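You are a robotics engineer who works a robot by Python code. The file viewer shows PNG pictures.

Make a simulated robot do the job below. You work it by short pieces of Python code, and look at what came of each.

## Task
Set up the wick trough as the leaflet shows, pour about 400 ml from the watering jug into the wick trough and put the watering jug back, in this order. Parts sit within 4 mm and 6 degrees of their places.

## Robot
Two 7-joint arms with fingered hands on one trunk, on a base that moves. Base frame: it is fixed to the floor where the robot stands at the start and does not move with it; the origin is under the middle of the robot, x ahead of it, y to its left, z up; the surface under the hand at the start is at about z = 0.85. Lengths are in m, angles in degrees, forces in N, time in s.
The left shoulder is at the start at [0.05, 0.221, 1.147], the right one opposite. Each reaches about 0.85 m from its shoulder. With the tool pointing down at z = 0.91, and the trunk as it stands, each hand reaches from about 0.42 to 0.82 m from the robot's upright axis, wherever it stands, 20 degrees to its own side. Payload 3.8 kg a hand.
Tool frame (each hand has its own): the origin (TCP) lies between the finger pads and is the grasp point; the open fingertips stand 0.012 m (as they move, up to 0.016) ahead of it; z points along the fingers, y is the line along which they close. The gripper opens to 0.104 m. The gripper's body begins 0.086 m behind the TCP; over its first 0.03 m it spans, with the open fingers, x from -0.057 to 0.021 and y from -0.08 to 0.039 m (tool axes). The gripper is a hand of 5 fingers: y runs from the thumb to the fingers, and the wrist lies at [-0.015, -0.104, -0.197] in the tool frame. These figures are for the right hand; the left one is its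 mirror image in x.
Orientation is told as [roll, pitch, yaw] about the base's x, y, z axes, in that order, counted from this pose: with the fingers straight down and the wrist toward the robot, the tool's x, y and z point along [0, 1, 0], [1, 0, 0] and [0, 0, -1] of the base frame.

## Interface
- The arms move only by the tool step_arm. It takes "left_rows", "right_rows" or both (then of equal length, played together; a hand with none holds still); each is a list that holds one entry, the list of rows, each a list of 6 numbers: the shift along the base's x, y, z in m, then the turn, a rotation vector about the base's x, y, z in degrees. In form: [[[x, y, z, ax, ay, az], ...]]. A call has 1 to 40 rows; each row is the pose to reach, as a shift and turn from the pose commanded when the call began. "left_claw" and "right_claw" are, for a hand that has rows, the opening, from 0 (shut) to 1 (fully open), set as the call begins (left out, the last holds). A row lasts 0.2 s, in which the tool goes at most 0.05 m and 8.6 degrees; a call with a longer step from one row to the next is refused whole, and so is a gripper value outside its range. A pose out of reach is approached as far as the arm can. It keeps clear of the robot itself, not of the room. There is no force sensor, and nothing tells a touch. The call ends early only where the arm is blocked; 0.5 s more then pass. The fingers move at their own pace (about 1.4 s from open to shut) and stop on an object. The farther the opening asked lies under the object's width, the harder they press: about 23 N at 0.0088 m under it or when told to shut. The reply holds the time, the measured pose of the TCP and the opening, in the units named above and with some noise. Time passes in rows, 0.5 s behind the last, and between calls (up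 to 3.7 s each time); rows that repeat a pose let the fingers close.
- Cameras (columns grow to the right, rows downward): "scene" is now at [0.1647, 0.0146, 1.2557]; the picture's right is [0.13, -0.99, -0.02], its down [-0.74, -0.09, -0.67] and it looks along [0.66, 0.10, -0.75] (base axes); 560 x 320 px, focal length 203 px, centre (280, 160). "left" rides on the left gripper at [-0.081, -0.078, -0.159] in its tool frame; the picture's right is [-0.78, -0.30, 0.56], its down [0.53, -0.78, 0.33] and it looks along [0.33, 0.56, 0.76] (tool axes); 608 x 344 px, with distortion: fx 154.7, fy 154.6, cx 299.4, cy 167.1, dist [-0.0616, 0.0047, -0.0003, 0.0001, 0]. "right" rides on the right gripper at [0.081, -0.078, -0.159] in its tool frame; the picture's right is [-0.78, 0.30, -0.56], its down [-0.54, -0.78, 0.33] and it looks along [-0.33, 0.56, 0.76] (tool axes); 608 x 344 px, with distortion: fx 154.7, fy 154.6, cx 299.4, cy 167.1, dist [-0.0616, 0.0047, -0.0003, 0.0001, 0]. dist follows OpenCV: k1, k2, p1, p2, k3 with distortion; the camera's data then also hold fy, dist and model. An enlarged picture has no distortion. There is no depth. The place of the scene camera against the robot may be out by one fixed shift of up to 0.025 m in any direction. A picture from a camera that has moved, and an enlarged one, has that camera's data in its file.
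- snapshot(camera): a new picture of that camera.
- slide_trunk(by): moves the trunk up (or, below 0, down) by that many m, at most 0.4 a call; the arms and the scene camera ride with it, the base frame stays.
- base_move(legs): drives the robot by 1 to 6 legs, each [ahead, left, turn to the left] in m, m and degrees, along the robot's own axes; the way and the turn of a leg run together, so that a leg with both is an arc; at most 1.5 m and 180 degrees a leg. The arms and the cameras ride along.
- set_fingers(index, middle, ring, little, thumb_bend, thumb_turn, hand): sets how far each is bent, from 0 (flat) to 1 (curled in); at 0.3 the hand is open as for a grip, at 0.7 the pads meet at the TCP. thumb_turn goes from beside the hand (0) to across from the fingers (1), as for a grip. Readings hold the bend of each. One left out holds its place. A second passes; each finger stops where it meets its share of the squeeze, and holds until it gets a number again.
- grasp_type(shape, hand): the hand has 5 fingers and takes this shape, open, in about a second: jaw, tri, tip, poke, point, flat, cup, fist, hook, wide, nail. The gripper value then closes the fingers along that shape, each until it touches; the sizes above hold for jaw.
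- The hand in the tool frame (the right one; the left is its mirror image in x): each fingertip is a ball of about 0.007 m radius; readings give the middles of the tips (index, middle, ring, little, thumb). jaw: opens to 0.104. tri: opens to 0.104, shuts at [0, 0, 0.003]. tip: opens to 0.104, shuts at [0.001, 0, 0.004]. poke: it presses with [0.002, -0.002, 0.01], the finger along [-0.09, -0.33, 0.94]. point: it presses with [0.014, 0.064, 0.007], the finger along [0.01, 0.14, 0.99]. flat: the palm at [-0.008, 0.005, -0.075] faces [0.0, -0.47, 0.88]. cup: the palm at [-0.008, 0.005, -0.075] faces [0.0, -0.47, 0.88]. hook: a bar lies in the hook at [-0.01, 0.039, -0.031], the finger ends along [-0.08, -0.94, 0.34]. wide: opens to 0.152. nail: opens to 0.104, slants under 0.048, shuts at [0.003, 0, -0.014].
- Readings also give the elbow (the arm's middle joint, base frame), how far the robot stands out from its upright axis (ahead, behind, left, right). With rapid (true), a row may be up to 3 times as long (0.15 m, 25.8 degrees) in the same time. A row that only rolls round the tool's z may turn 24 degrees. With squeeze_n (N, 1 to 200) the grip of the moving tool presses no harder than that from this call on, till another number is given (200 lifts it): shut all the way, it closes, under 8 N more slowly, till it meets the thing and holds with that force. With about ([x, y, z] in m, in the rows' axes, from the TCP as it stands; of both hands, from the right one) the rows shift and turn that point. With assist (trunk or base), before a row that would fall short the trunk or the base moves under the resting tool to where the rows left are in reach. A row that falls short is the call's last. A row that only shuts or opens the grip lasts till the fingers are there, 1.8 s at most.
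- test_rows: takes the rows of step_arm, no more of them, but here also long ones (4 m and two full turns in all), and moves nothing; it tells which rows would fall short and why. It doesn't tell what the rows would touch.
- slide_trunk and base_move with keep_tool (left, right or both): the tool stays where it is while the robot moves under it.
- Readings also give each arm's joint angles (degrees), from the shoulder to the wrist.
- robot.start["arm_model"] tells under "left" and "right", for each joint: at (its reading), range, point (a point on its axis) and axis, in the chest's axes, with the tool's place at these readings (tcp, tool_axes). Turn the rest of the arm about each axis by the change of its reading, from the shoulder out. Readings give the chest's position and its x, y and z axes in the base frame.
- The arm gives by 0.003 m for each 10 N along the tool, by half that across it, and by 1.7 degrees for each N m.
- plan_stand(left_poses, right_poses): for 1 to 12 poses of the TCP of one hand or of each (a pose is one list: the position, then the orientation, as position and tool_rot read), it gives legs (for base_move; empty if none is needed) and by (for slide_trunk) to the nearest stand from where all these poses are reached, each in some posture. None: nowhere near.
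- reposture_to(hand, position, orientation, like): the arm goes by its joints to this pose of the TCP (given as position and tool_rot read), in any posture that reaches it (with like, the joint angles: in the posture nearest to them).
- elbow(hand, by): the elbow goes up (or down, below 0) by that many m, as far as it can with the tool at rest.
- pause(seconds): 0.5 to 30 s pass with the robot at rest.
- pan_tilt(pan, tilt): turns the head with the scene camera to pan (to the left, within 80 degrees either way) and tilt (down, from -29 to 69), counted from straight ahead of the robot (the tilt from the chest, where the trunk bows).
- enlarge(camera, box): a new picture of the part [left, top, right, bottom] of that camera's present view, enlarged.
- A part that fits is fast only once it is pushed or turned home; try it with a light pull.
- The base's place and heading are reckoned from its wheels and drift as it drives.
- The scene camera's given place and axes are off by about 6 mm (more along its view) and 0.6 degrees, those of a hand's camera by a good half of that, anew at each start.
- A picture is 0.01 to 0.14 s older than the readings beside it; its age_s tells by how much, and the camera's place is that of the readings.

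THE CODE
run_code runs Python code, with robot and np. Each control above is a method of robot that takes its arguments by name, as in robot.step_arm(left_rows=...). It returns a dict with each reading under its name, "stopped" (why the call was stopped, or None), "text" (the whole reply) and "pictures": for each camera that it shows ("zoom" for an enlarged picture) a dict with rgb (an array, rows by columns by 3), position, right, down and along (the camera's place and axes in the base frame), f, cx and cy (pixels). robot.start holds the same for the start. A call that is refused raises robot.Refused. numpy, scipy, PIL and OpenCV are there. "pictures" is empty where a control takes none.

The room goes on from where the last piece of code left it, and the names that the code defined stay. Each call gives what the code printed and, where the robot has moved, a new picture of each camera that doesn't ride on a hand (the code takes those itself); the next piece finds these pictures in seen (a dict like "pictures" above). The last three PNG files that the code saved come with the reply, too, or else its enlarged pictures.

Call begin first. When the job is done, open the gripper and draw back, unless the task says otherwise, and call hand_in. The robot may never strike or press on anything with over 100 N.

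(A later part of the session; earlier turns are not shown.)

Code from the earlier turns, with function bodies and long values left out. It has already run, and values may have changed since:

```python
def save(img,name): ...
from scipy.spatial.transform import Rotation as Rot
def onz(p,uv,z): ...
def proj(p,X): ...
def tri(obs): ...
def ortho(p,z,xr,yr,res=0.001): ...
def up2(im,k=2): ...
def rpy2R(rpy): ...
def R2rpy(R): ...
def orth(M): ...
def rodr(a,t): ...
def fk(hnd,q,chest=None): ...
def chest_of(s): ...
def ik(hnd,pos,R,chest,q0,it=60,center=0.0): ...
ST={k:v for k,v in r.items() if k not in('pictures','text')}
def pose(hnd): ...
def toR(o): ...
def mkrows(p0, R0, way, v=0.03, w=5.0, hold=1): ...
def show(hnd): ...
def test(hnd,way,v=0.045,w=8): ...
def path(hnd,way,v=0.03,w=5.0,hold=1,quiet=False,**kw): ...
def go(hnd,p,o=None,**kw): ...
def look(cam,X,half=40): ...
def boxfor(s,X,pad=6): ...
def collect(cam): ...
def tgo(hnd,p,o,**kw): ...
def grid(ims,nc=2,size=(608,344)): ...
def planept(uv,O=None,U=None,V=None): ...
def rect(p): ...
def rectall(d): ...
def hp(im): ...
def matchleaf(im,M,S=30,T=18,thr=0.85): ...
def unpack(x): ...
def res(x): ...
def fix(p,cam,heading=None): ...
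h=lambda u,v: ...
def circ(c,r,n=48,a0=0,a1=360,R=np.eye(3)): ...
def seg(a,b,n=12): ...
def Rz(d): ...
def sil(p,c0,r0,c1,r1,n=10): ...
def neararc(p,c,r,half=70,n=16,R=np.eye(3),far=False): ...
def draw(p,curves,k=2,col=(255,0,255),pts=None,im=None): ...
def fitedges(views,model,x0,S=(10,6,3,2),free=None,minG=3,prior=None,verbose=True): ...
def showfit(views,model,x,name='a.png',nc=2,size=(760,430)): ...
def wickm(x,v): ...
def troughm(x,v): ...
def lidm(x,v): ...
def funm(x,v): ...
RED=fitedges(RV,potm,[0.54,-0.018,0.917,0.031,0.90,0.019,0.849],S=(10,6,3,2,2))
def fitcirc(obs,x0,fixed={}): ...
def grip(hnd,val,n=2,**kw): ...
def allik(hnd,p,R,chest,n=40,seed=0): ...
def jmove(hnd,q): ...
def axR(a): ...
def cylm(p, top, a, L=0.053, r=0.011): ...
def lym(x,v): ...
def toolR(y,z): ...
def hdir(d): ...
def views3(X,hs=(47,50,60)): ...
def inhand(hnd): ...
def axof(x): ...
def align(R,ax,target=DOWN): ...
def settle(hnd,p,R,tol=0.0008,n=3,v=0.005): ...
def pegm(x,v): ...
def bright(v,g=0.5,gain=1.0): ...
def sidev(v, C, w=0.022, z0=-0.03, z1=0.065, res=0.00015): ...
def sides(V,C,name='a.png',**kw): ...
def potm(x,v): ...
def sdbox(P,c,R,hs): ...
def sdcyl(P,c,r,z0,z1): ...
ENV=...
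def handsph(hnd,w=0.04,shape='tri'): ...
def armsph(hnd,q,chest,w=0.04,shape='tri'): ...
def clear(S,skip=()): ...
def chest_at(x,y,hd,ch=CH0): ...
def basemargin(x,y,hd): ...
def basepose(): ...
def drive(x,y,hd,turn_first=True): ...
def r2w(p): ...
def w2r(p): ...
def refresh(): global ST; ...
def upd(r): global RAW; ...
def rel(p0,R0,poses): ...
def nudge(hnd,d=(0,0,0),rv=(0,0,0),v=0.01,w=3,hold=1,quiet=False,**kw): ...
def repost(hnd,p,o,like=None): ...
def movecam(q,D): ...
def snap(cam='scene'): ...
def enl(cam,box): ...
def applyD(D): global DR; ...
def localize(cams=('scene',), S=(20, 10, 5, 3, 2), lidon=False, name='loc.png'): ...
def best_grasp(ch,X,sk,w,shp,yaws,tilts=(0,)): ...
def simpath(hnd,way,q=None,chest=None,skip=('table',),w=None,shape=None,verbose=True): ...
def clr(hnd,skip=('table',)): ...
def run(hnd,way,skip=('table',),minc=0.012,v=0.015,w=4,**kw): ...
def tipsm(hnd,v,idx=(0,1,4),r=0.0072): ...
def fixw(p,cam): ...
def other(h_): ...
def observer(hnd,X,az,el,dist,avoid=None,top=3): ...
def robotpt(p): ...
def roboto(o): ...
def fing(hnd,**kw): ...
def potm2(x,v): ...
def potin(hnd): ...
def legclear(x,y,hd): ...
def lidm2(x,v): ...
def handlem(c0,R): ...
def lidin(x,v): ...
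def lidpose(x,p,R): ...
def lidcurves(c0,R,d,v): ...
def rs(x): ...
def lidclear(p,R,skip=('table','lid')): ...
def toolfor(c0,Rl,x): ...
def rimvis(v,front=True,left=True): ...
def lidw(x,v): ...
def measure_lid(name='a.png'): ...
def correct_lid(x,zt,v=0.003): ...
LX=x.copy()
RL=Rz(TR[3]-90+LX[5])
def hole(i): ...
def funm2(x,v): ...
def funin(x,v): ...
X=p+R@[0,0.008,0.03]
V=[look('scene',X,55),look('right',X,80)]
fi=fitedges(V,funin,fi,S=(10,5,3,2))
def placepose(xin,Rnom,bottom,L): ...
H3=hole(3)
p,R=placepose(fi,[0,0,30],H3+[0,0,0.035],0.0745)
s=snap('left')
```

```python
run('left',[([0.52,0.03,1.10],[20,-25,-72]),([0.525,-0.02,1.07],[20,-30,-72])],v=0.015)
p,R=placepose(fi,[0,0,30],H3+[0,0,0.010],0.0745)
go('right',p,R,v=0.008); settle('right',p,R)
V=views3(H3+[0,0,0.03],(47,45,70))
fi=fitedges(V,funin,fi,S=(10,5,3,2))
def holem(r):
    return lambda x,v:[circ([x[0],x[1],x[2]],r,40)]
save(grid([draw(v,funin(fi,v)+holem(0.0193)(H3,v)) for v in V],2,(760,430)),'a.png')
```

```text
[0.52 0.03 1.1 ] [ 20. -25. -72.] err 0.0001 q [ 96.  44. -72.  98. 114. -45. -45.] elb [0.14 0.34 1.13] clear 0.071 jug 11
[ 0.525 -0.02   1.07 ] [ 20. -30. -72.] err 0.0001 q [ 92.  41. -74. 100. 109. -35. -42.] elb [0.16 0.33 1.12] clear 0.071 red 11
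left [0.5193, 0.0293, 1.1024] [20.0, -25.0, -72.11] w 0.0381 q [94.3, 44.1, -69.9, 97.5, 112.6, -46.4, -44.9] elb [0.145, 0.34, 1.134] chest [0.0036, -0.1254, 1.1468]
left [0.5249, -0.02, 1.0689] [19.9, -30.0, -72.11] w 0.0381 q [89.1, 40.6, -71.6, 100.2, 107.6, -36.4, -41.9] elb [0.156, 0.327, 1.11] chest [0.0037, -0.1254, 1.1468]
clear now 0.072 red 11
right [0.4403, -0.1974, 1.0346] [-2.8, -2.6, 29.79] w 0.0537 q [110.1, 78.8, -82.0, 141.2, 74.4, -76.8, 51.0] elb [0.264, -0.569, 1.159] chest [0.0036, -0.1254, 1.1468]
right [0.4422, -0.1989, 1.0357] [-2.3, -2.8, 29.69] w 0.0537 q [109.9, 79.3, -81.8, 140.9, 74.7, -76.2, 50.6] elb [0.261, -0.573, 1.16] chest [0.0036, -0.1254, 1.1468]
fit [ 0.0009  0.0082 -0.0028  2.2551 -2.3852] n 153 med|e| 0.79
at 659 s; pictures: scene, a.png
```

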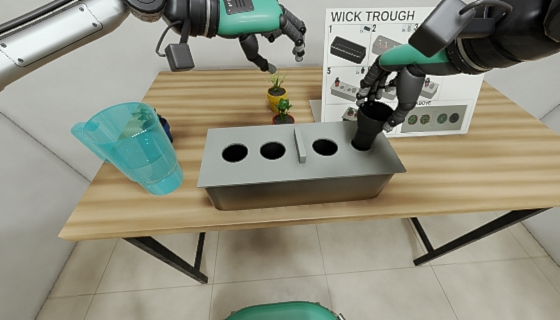

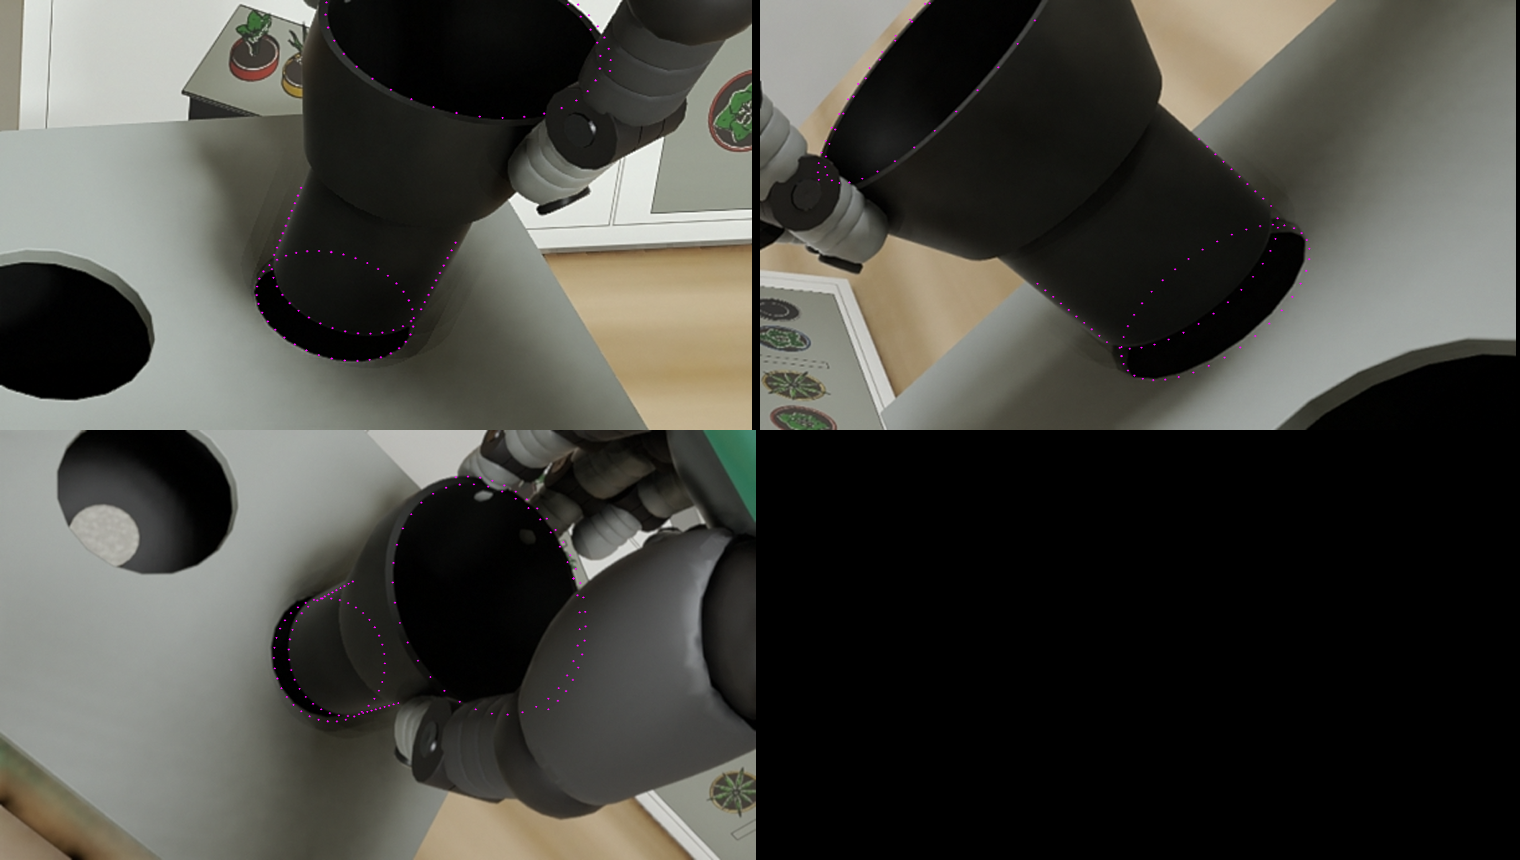

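```python
def reloff(V,H,rh,bot,a,rb,rtop,Ls,name='a.png',arc=100):
    A=[];b=[];ims=[]
    for v in V:
        hm=lambda x,vv:[neararc(vv,[x[0],x[1],H[2]],rh,arc,50)]
        def sm(x,vv):
            c_=np.array([x[0],x[1],bot[2]]); return sil(vv,c_,rb,c_-a*Ls,rtop)+[neararc(vv,c_,rb,60,R=axR(a))]
        xh=fitedges([v],hm,H[:2],S=(10,5,3,2),verbose=False); xs=fitedges([v],sm,bot[:2],S=(10,5,3,2),verbose=False)
        d=H-v['position']; d[2]=0; d/=np.linalg.norm(d); e=np.array([d[1],-d[0]])
        A.append(e); b.append((xs-xh)@e); print('e',e.round(2),'lat mm',round(b[-1]*1000,2),'depth mm',round(((xs-xh)@d[:2])*1000,2),'hole',((xh-H[:2])*1000).round(1))
        ims.append(draw(v,hm(xh,v)+sm(xs,v)))
    save(grid(ims,2,(760,430)),name)
    o=np.linalg.lstsq(np.array(A),np.array(b),rcond=None)[0]; print('offset mm',(o*1000).round(2)); return o
def botof(h,xin,L):
    p,R=pose(h); a=R@axof(xin); return p+R@np.array(xin[:3])+a*L,a
bot,a=botof('right',fi,0.0745); print(bot-H3,a)
o=reloff(V,H3,0.0193,bot,a,0.018,0.018,0.028)
sides(V,H3,'b.png',w=0.028,z0=-0.02,z1=0.05)
```

```text
[-0.0008 -0.0001  0.0098] [ 0.0067  0.0029 -1.    ]
e [-0.31 -0.95] lat mm 1.19 depth mm -1.64 hole [-0.   0.2]
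e [-0.95 -0.31] lat mm 0.66 depth mm -1.02 hole [ 0.9 -1.8]
e [-0.21 -0.98] lat mm 0.76 depth mm -1.28 hole [0.4 1.5]
offset mm [-0.44 -0.88]
right dirs [array([-0.314 , -0.9494]), array([-0.9503, -0.3114]), array([-0.2073, -0.9783])]
at 659 s; pictures: a.png, b.png
```

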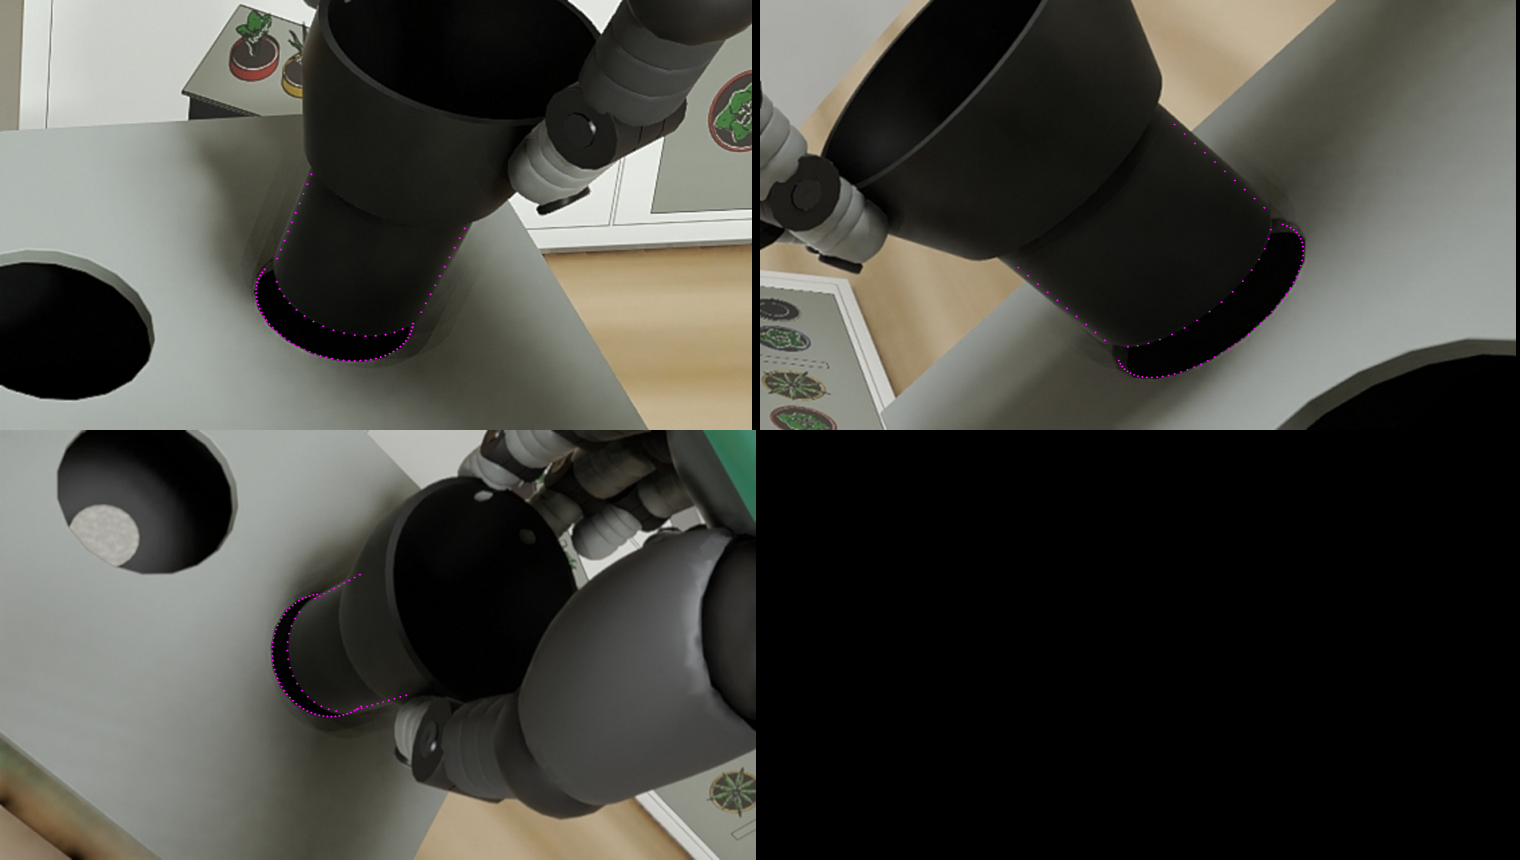

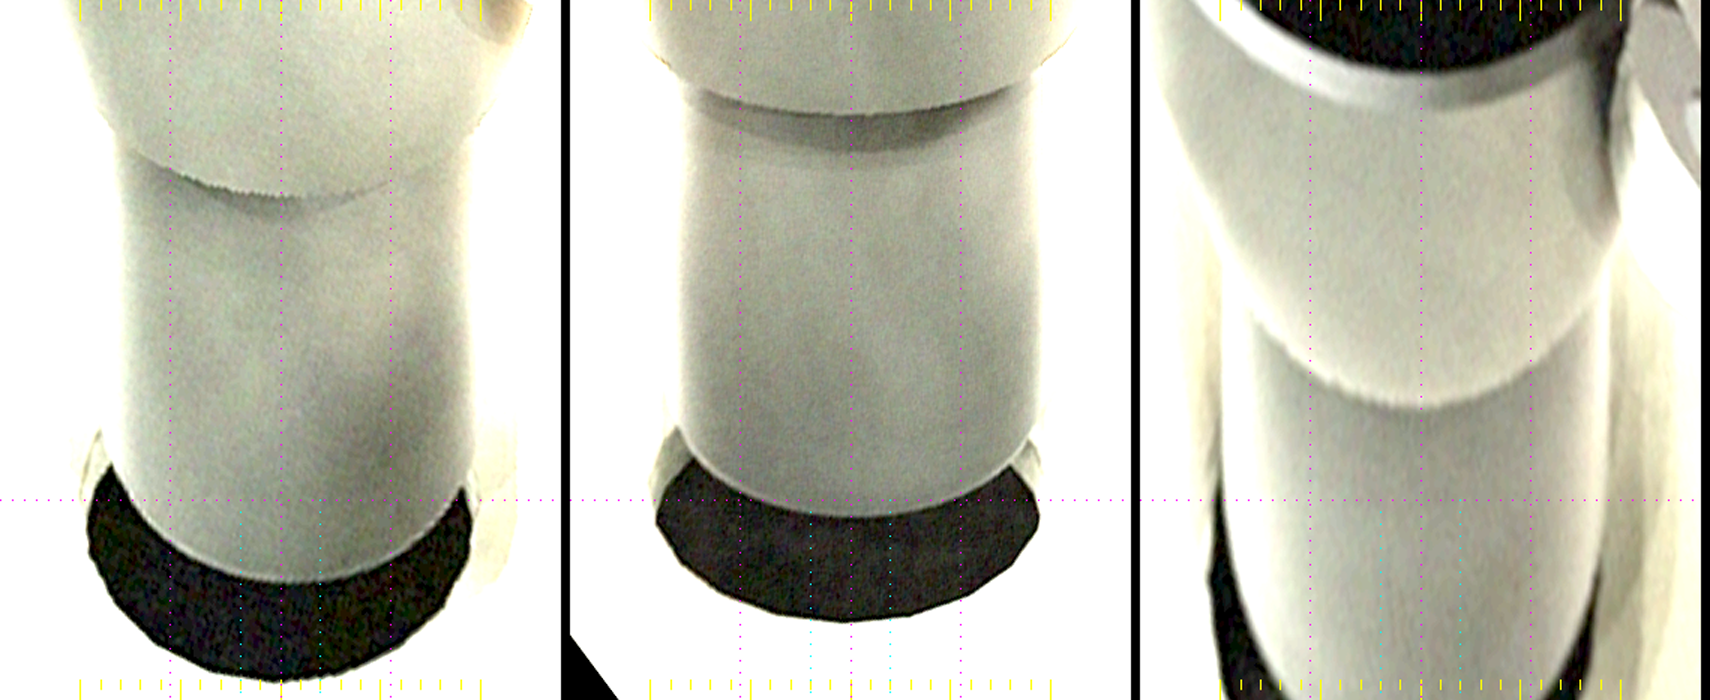

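```python
nudge('right',[0.0006,0.0011,-0.006],v=0.003,hold=2)
V=views3(H3+[0,0,0.025],(47,45,70))
bot,a=botof('right',fi,0.0745); print(bot-H3,a)
o=reloff(V,H3,0.0193,bot,a,0.018,0.018,0.028)
sides(V[:2],H3,'b.png',w=0.028,z0=-0.02,z1=0.05)
```

```text
right [0.4431, -0.1963, 1.0299] [-2.3, -2.7, 29.79] w 0.0537 q [109.1, 79.2, -82.4, 141.1, 73.5, -75.6, 51.0] elb [0.264, -0.572, 1.16] chest [0.0036, -0.1254, 1.1468]
[-0.      0.0024  0.004 ] [ 0.0052  0.002  -1.    ]
e [-0.31 -0.95] lat mm -0.02 depth mm -5.61 hole [-0.1  0.2]
e [-0.95 -0.31] lat mm -0.33 depth mm -6.99 hole [ 0.9 -2. ]
e [-0.22 -0.98] lat mm 0.34 depth mm -3.34 hole [1.5 1.3]
offset mm [ 0.47 -0.3 ]
right dirs [array([-0.3143, -0.9493]), array([-0.9503, -0.3113])]
at 660 s; pictures: scene, a.png, b.png
```

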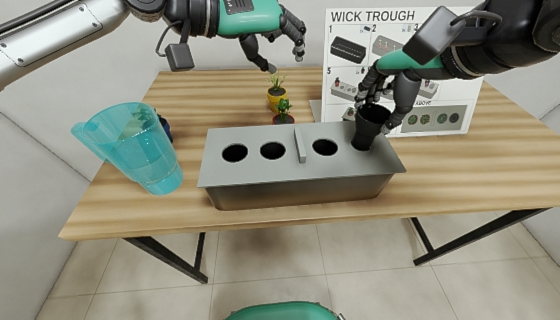

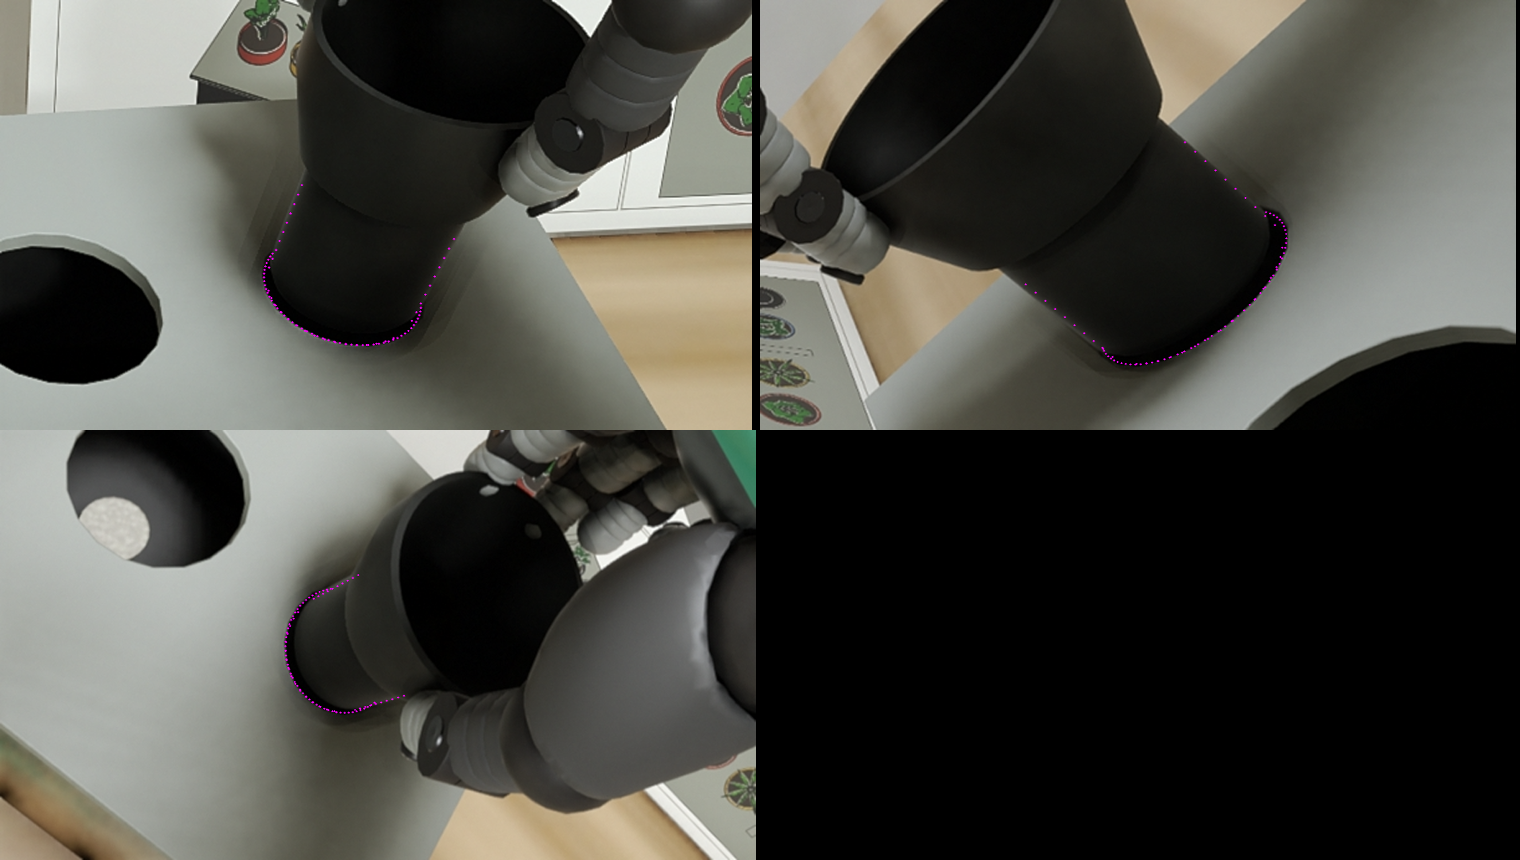

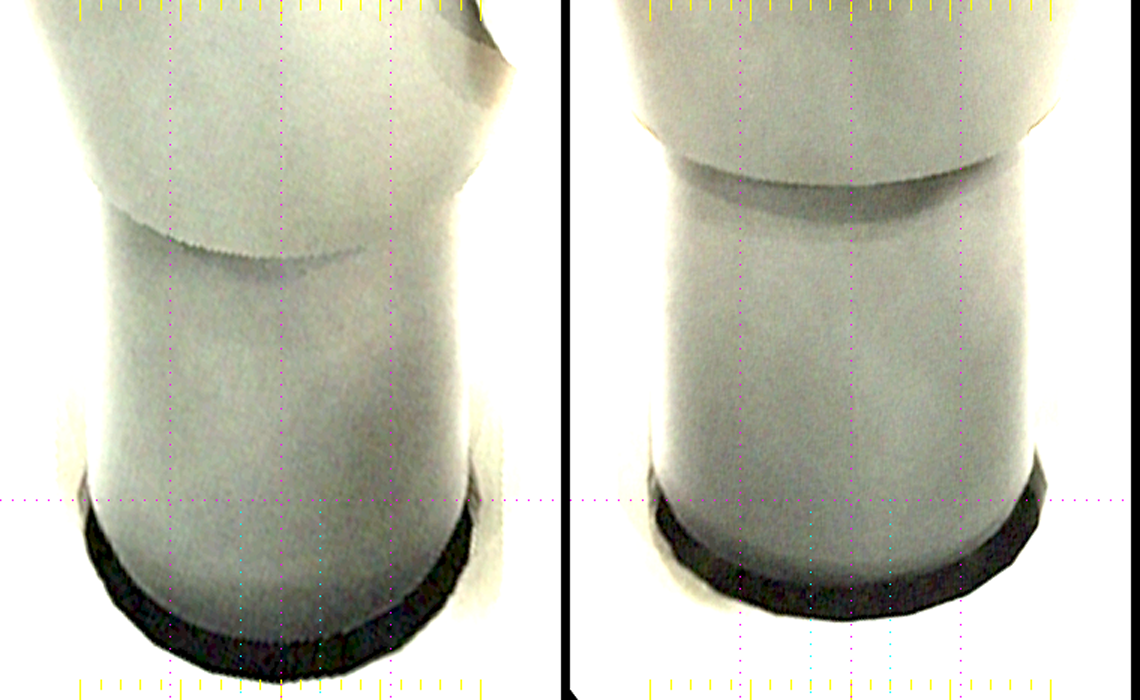

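```python
nudge('right',[-0.0003,0.0,-0.012],v=0.002,hold=2)
V=views3(H3+[0,0,0.02],(47,45,70))
bot,a=botof('right',fi,0.0745); print(bot-H3,a, ST['right_fingertips'])
save(grid([draw(v,funin(fi,v)) for v in V],2,(760,430)),'a.png')
sides(V[:2],H3,'b.png',w=0.034,z0=-0.02,z1=0.07)
```

```text
right [0.441, -0.1952, 1.0171] [-2.3, -2.6, 29.79] w 0.0537 q [107.5, 79.8, -83.3, 141.9, 71.2, -74.3, 51.6] elb [0.261, -0.572, 1.155] chest [0.0037, -0.1253, 1.1468]
[-0.0022  0.0035 -0.0088] [ 0.0036  0.0012 -1.    ] [[0.0087, 0.0426, 0.0055], [-0.0147, 0.041, 0.008], [-0.0283, 0.0428, -0.0001], [-0.0423, 0.0433, -0.0122], [-0.0019, -0.026, 0.0058]]
right dirs [array([-0.3143, -0.9493]), array([-0.9503, -0.3113])]
at 662 s; pictures: scene, a.png, b.png
```

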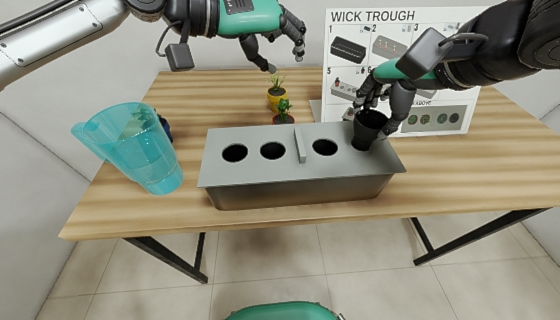

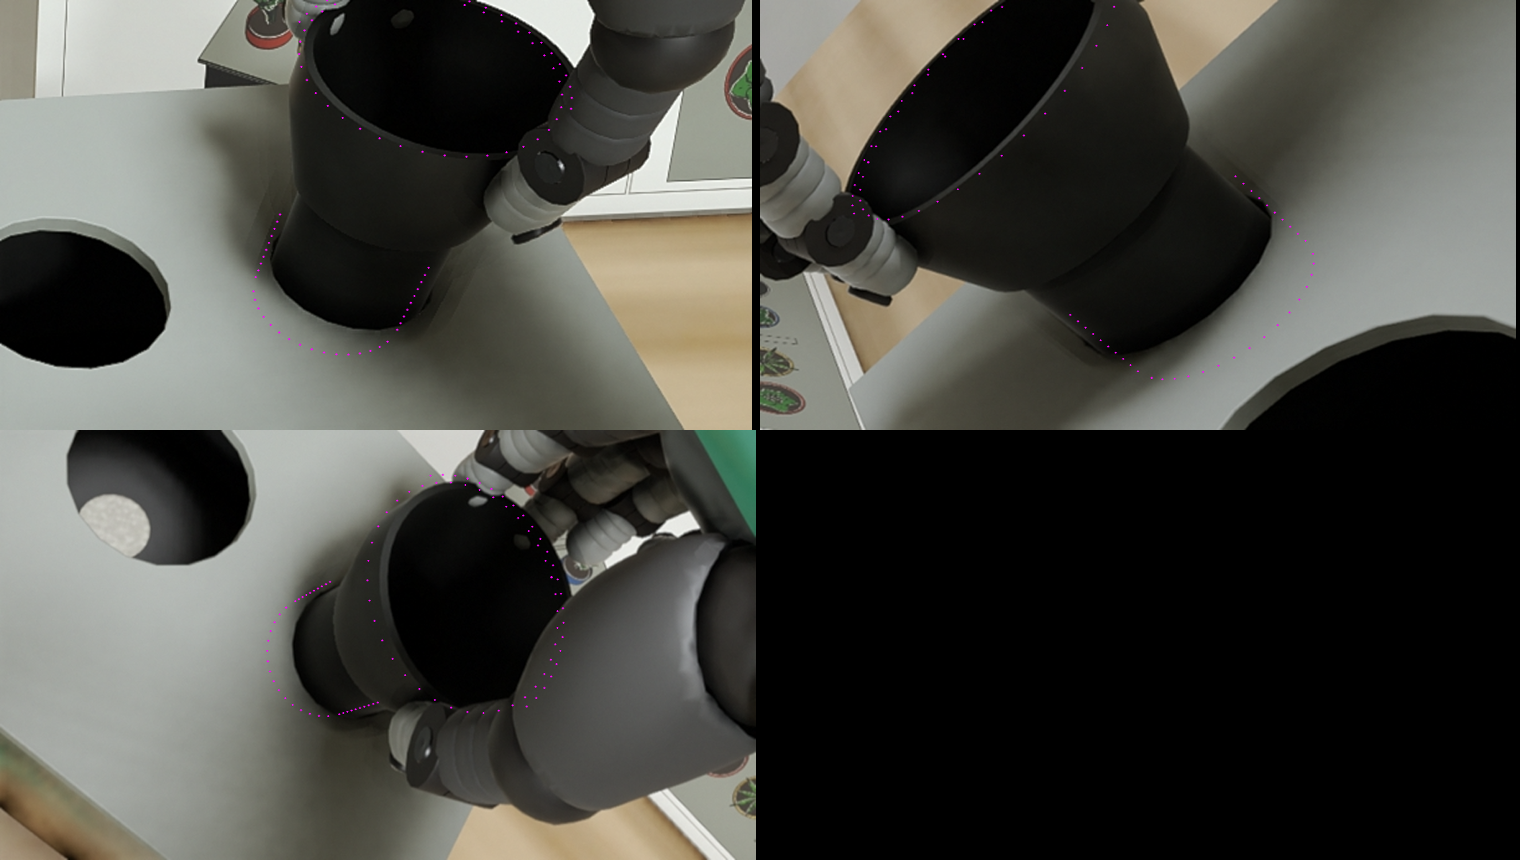

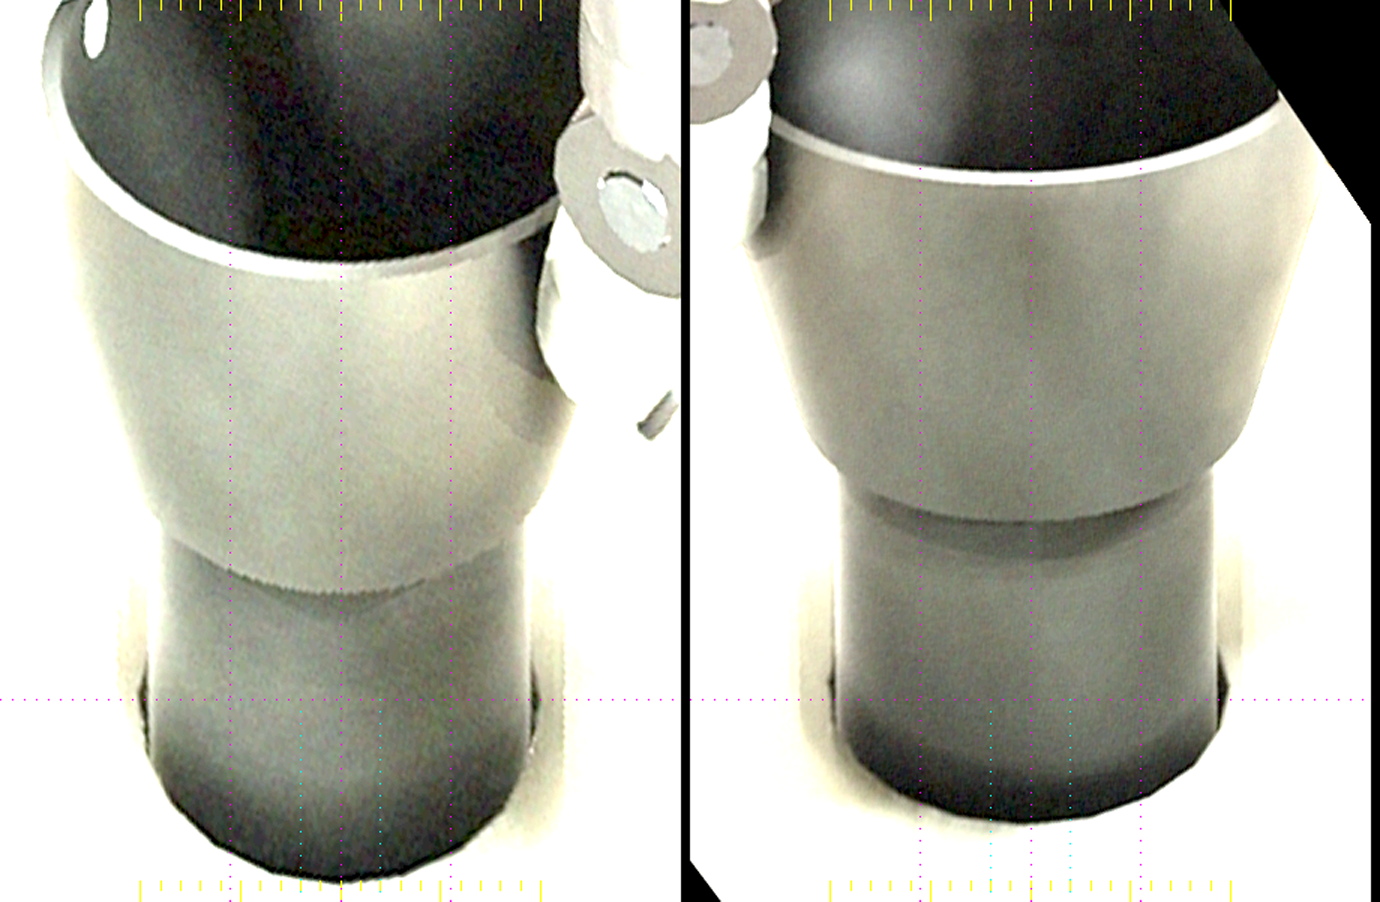

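```python
nudge('right',[0,0.0,-0.028],v=0.003,hold=2)
V=views3(H3+[0,0,0.015],(47,45,70))
print(ST['right_fingertips'])
sides(V[:2],H3,'b.png',w=0.036,z0=-0.03,z1=0.05)
```

```text
right [0.4429, -0.1961, 0.9885] [-2.3, -2.6, 29.79] w 0.0537 q [103.6, 80.7, -85.7, 143.1, 65.6, -71.3, 53.1] elb [0.258, -0.578, 1.148] chest [0.0036, -0.1253, 1.1468]
[[0.0087, 0.0426, 0.0055], [-0.0147, 0.041, 0.008], [-0.0283, 0.0428, -0.0001], [-0.0423, 0.0433, -0.0122], [-0.0019, -0.026, 0.0058]]
right dirs [array([-0.3143, -0.9493]), array([-0.9503, -0.3113])]
at 664 s; pictures: scene, b.png
```

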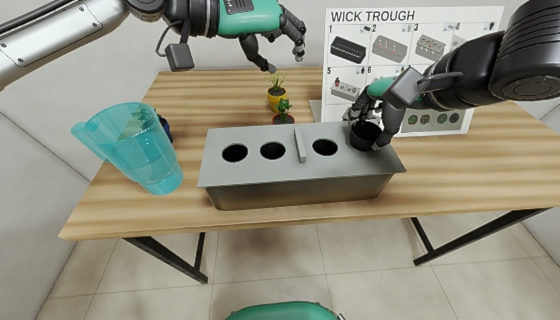

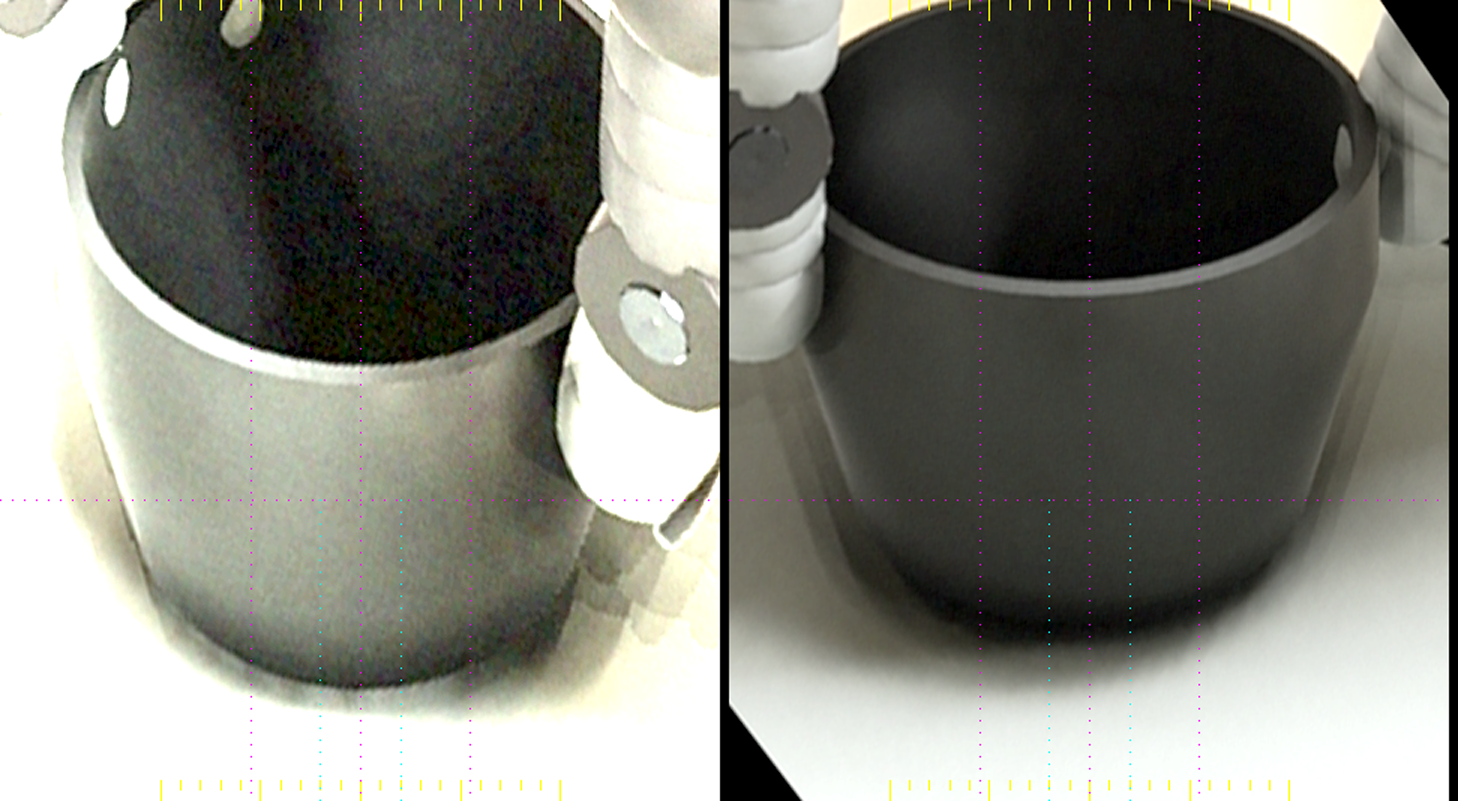

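```python
for i in range(2):
    nudge('right',[0,0.0,-0.0028],v=0.0015,hold=2); print(ST['right_fingertips'])
V=views3(H3+[0,0,0.015],(47,45,70))
sides(V[:2],H3,'b.png',w=0.036,z0=-0.03,z1=0.05)
```

```text
right [0.4429, -0.196, 0.9877] [-2.3, -2.7, 29.79] w 0.0537 q [103.4, 80.8, -85.8, 143.3, 65.1, -71.1, 53.3] elb [0.258, -0.578, 1.148] chest [0.0035, -0.1253, 1.1468]
[[0.0087, 0.0426, 0.0055], [-0.0147, 0.041, 0.008], [-0.0283, 0.0428, -0.0001], [-0.0423, 0.0433, -0.0122], [-0.0019, -0.026, 0.0058]]
right [0.442, -0.1962, 0.9861] [-2.4, -2.9, 29.89] w 0.0533 q [103.1, 80.8, -85.9, 143.4, 64.6, -70.9, 53.5] elb [0.257, -0.573, 1.148] chest [0.0025, -0.1245, 1.1468]
[[0.0087, 0.0426, 0.0055], [-0.0147, 0.041, 0.008], [-0.0283, 0.0428, -0.0001], [-0.0423, 0.0433, -0.0122], [-0.0019, -0.026, 0.0058]]
right dirs [array([-0.3135, -0.9496]), array([-0.9493, -0.3144])]
at 666 s; pictures: scene, b.png
```

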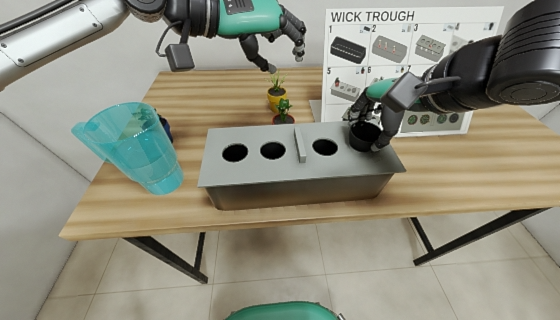

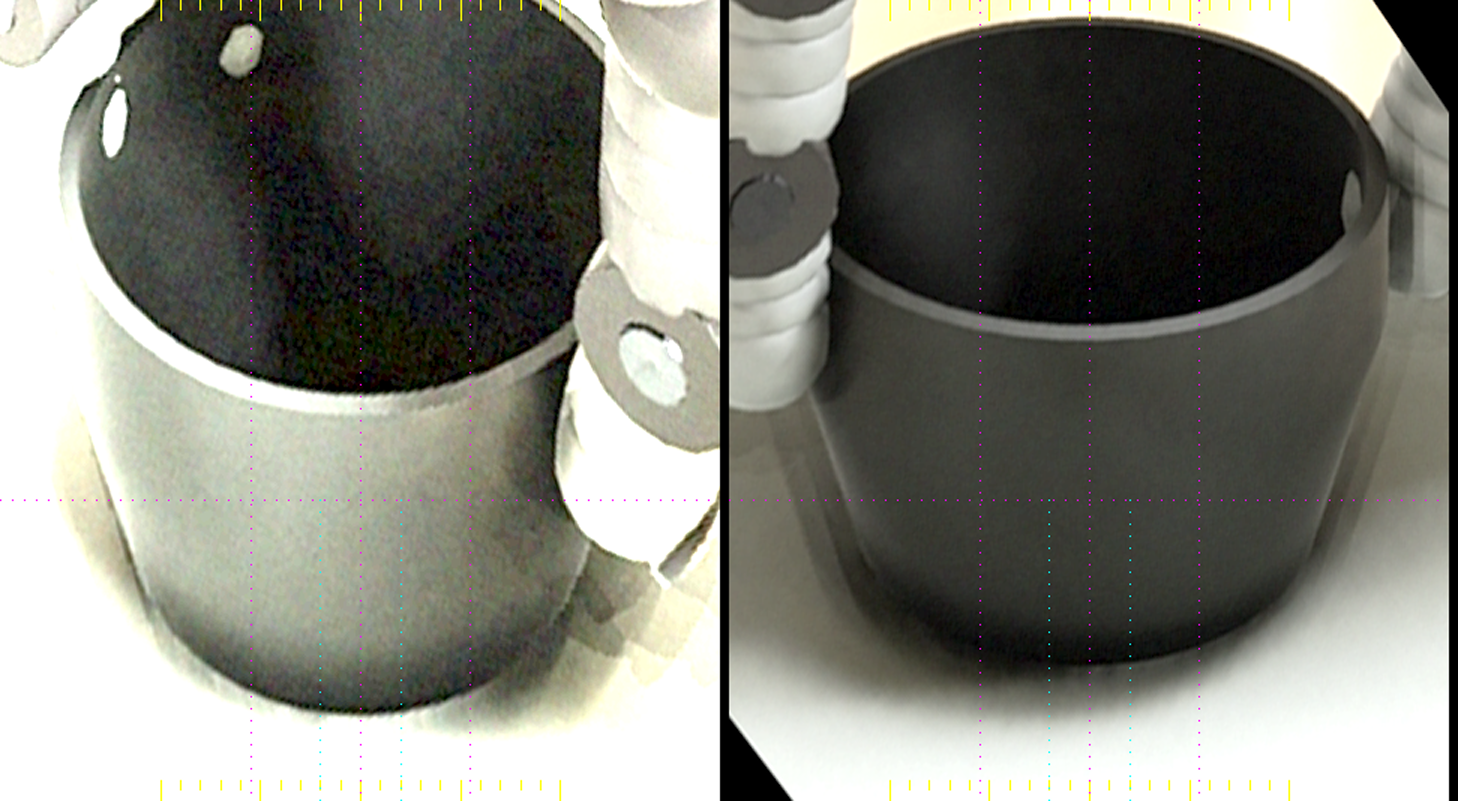

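```python
nudge('right',[0,0.0,0.0015],v=0.0015,hold=1)
fing('right',index=0.37,middle=0.38,thumb_bend=0.53)
fing('right',index=0.32,middle=0.32,ring=0.32,little=0.32,thumb_bend=0.42)
nudge('right',[0,0.0,0.03],v=0.005,hold=0)
nudge('right',[0,0.0,0.06],v=0.015,hold=1)
V=views3(H3+[0,0,0.015],(47,45,70))
def funtop(x,v):
    a=-axof(x); c_=np.array(x[:3]); A=axR(a)
    return [circ(c_,0.028,40,R=A),neararc(v,c_,0.030,85,24,R=A,far=True),neararc(v,c_+a*x[5],0.0232,60,R=A)]
ft=fitedges(V,funtop,[H3[0],H3[1],0.988,0,0,0.034],S=(10,5,3,2)); print(ft[:3]-H3)
showfit(V,funtop,ft)
```

```text
right [0.4419, -0.1961, 0.9862] [-2.4, -2.9, 29.69] w 0.0533 q [103.2, 80.8, -85.8, 143.4, 64.7, -71.0, 53.5] elb [0.257, -0.573, 1.148] chest [0.0028, -0.1245, 1.1468]
right fingers w 0.0655 bend [0.37, 0.34, 0.43, 0.44, 0.49, 1.0] tips [[0.0066, 0.0496, 0.0044], [-0.0111, 0.0543, 0.0054], [-0.0272, 0.0432, 0.0001], [-0.0423, 0.0433, -0.0122], [-0.0019, -0.0312, 0.0035]]
right fingers w 0.0792 bend [0.37, 0.32, 0.33, 0.41, 0.41, 1.0] tips [[0.0059, 0.0491, 0.0056], [-0.0115, 0.0568, 0.0039], [-0.0278, 0.056, -0.0001], [-0.0415, 0.047, -0.014], [-0.0054, -0.045, 0.0028]]
right [0.4415, -0.1949, 1.0134] [-2.3, -2.7, 29.89] w 0.0846 q [105.9, 79.7, -82.1, 142.0, 70.7, -74.4, 51.8] elb [0.264, -0.57, 1.154] chest [0.0031, -0.1255, 1.1452]
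right [0.4421, -0.1956, 1.0738] [-2.3, -2.6, 29.79] w 0.0844 q [110.4, 76.5, -76.0, 137.8, 79.8, -80.6, 49.2] elb [0.273, -0.566, 1.168] chest [0.0028, -0.1245, 1.1493]
fit [ 0.4513 -0.1937  0.9888 -1.472   0.4282  0.0353] n 190 med|e| 0.5
[ 0.0013 -0.      0.0343]
at 672 s; pictures: scene, a.png
```

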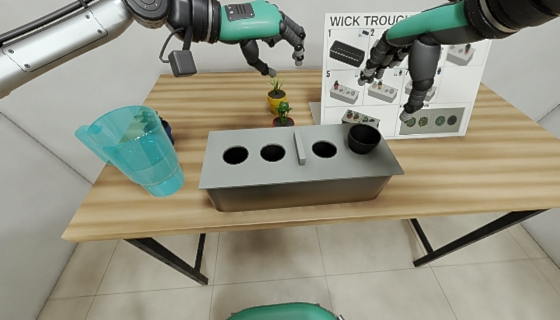

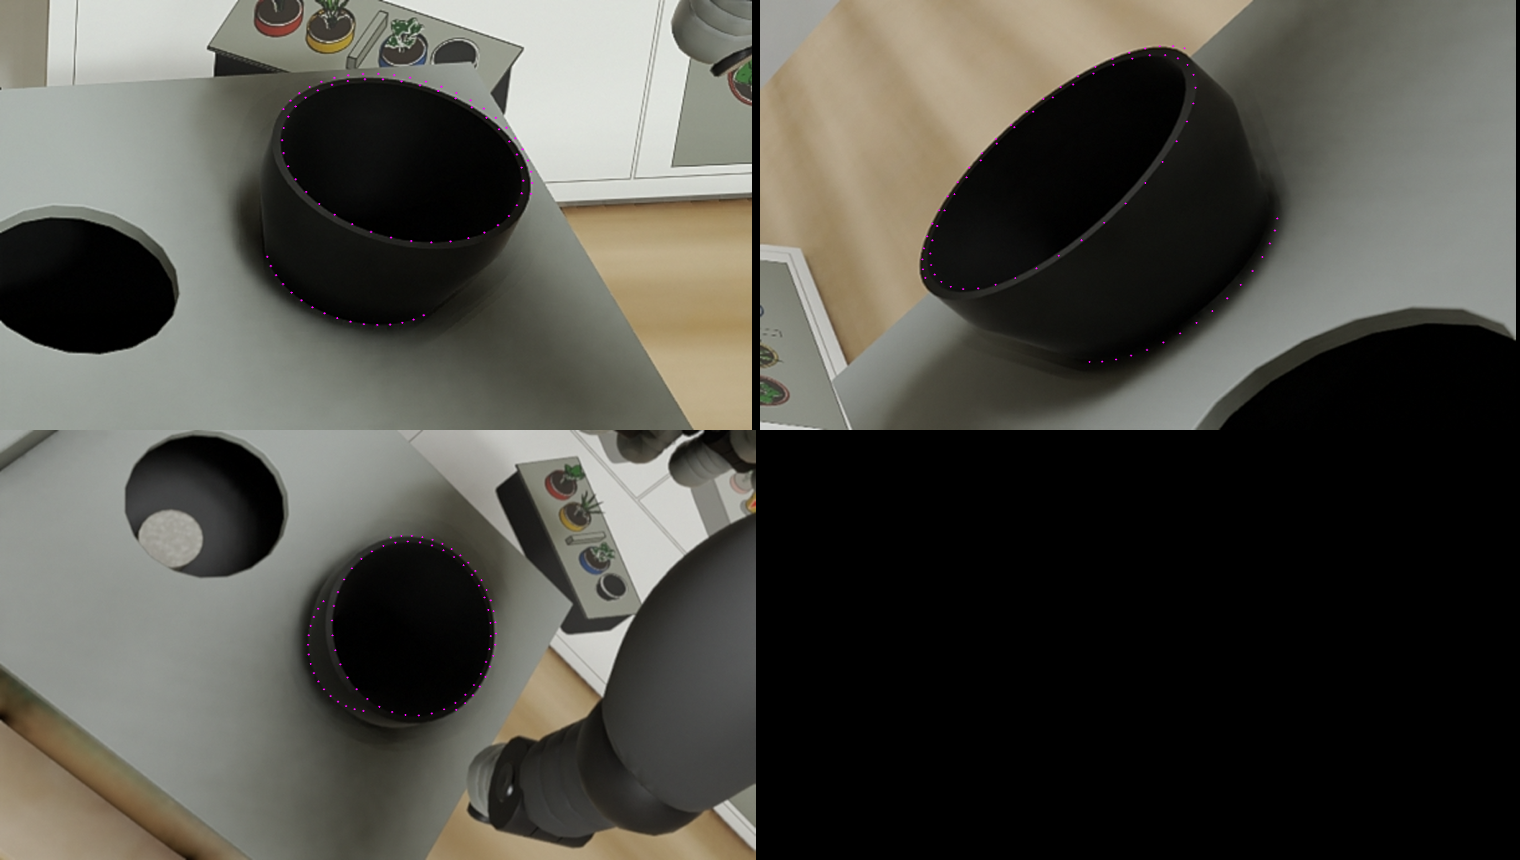

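```python
def sd_box(c_,R,h):
    c_=np.array(c_,float); h=np.array(h,float)
    def f(P):
        q=np.abs((P-c_)@R)-h; return np.linalg.norm(np.maximum(q,0),axis=1)+np.minimum(q.max(1),0)
    return f
def sd_cyl(x,y,z0,z1,r):
    def f(P):
        q=np.c_[np.hypot(P[:,0]-x,P[:,1]-y)-r,np.abs(P[:,2]-(z0+z1)/2)-(z1-z0)/2]; return np.linalg.norm(np.maximum(q,0),axis=1)+np.minimum(q.max(1),0)
    return f
ENV['lid']=sd_box([LX[0],LX[1],0.952],RL,[0.186,0.0735,0.003])
ENV['handle']=sd_box([LX[0],LX[1],0.965],RL,[0.006,0.037,0.0105])
ENV['funnel']=sd_cyl(H3[0],H3[1],0.95,0.989,0.030)
for k in('red','yel','blue'): print(k,ENV[k](np.array([[0.5401,-0.0185,1.1],[0.6654,0.0262,1.1],[0.4592,0.2933,1.1]])))
H0=hole(0)
for yaw in(-73,-60):
    o=[0,0,yaw]; off=-rpy2R(o)@np.array([0.0015,0,0]); P=np.array([RED[0],RED[1],0.9115])+off
    print(yaw); simpath('left',[(P+[0,0,0.17],o),(P,o),(P+[0,0,0.15],o),(H0+[0,0,0.11],o),(H0+[0,0,0.015],o)],skip=('table','red'),w=0.081,shape='jaw')
    simpath('left',[(P+[0,0,0.17],o),(P,o),(P+[0,0,0.15],o),(H0+[0,0,0.11],[0,0,-20]),(H0+[0,0,0.015],[0,0,-20])],skip=('table','red','lid','trough'),w=0.081,shape='jaw')
```

```text
red [0.125  0.1601 0.315 ]
yel [0.1582 0.125  0.3263]
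blue [0.3132 0.3273 0.125 ]
-73
[ 0.539 -0.019  1.082] [ -0.  -0. -73.] err 0.0001 q [106.  15. -79.  62. 115. -77. -41.] elb [0.24 0.22 1.19] clear 0.073 leaf 27
[ 0.539 -0.019  0.912] [  0.  -0. -73.] err 0.0002 q [ 91.  18. -85.  68. 109. -62. -46.] elb [0.23 0.24 1.11] clear 0.035 jug 37
[ 0.539 -0.019  1.062] [  0.  -0. -73.] err 0.0002 q [105.  16. -80.  64. 114. -75. -41.] elb [0.24 0.23 1.18] clear 0.036 leaf 28
[0.376 0.046 1.064] [  0.  -0. -73.] err 0.0001 q [104.  50. -76. 110. 117. -72. -28.] elb [0.12 0.35 1.17] clear 0.066 jug 11
[0.376 0.046 0.97 ] [  0.  -0. -73.] err 0.0001 q [ 95.  52. -82. 114. 109. -63. -32.] elb [0.11 0.36 1.14] clear 0.003 lid 22
[ 0.539 -0.019  1.082] [ -0.  -0. -73.] err 0.0001 q [106.  15. -79.  62. 115. -77. -41.] elb [0.24 0.22 1.19] clear 0.073 leaf 27
[ 0.539 -0.019  0.912] [  0.  -0. -73.] err 0.0002 q [ 91.  18. -85.  68. 109. -62. -46.] elb [0.23 0.24 1.11] clear 0.035 jug 37
[ 0.539 -0.019  1.062] [  0.  -0. -73.] err 0.0002 q [105.  16. -80.  64. 114. -75. -41.] elb [0.24 0.23 1.18] clear 0.036 leaf 28
[0.376 0.046 1.064] [  0.   0. -20.] err 0.0001 q [119.  53. -89. 128.  87. -68.  42.] elb [0.09 0.36 1.22] clear 0.071 leaf 27
[0.376 0.046 0.97 ] [  0.   0. -20.] err 0.0001 q [110.  55. -98. 132.  70. -60.  48.] elb [0.09 0.37 1.18] clear 0.070 jug 4
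-60
[ 0.539 -0.019  1.082] [ -0.  -0. -60.] err 0.0002 q [108.  19. -81.  71. 110. -70. -24.] elb [0.23 0.24 1.2 ] clear 0.073 leaf 27
[ 0.539 -0.019  0.912] [ -0.  -0. -60.] err 0.0001 q [ 93.  22. -89.  76. 102. -54. -28.] elb [0.22 0.26 1.12] clear 0.037 lid 13
[ 0.539 -0.019  1.062] [ -0.  -0. -60.] err 0.0002 q [106.  20. -82.  72. 109. -68. -24.] elb [0.23 0.25 1.19] clear 0.038 lid 13
[0.376 0.046 1.064] [ -0.  -0. -60.] err 0.0001 q [107.  53. -80. 116. 110. -67. -13.] elb [0.1  0.36 1.18] clear 0.069 jug 11
[0.376 0.046 0.97 ] [ -0.  -0. -60.] err 0.0001 q [ 99.  55. -86. 120. 101. -57. -14.] elb [0.1  0.37 1.15] clear 0.003 lid 22
[ 0.539 -0.019  1.082] [ -0.  -0. -60.] err 0.0002 q [108.  19. -81.  71. 110. -70. -24.] elb [0.23 0.24 1.2 ] clear 0.073 leaf 27
[ 0.539 -0.019  0.912] [ -0.  -0. -60.] err 0.0001 q [ 93.  22. -89.  76. 102. -54. -28.] elb [0.22 0.26 1.12] clear 0.040 leaf 15
[ 0.539 -0.019  1.062] [ -0.  -0. -60.] err 0.0002 q [106.  20. -82.  72. 109. -68. -24.] elb [0.23 0.25 1.19] clear 0.040 leaf 15
[0.376 0.046 1.064] [  0.   0. -20.] err 0.0001 q [120.  53. -90. 128.  87. -67.  42.] elb [0.09 0.36 1.22] clear 0.073 leaf 27
[0.376 0.046 0.97 ] [  0.   0. -20.] err 0.0001 q [111.  55. -98. 132.  70. -60.  48.] elb [0.09 0.37 1.18] clear 0.070 jug 4
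at 672 s; pictures: none, as the robot has not moved
```

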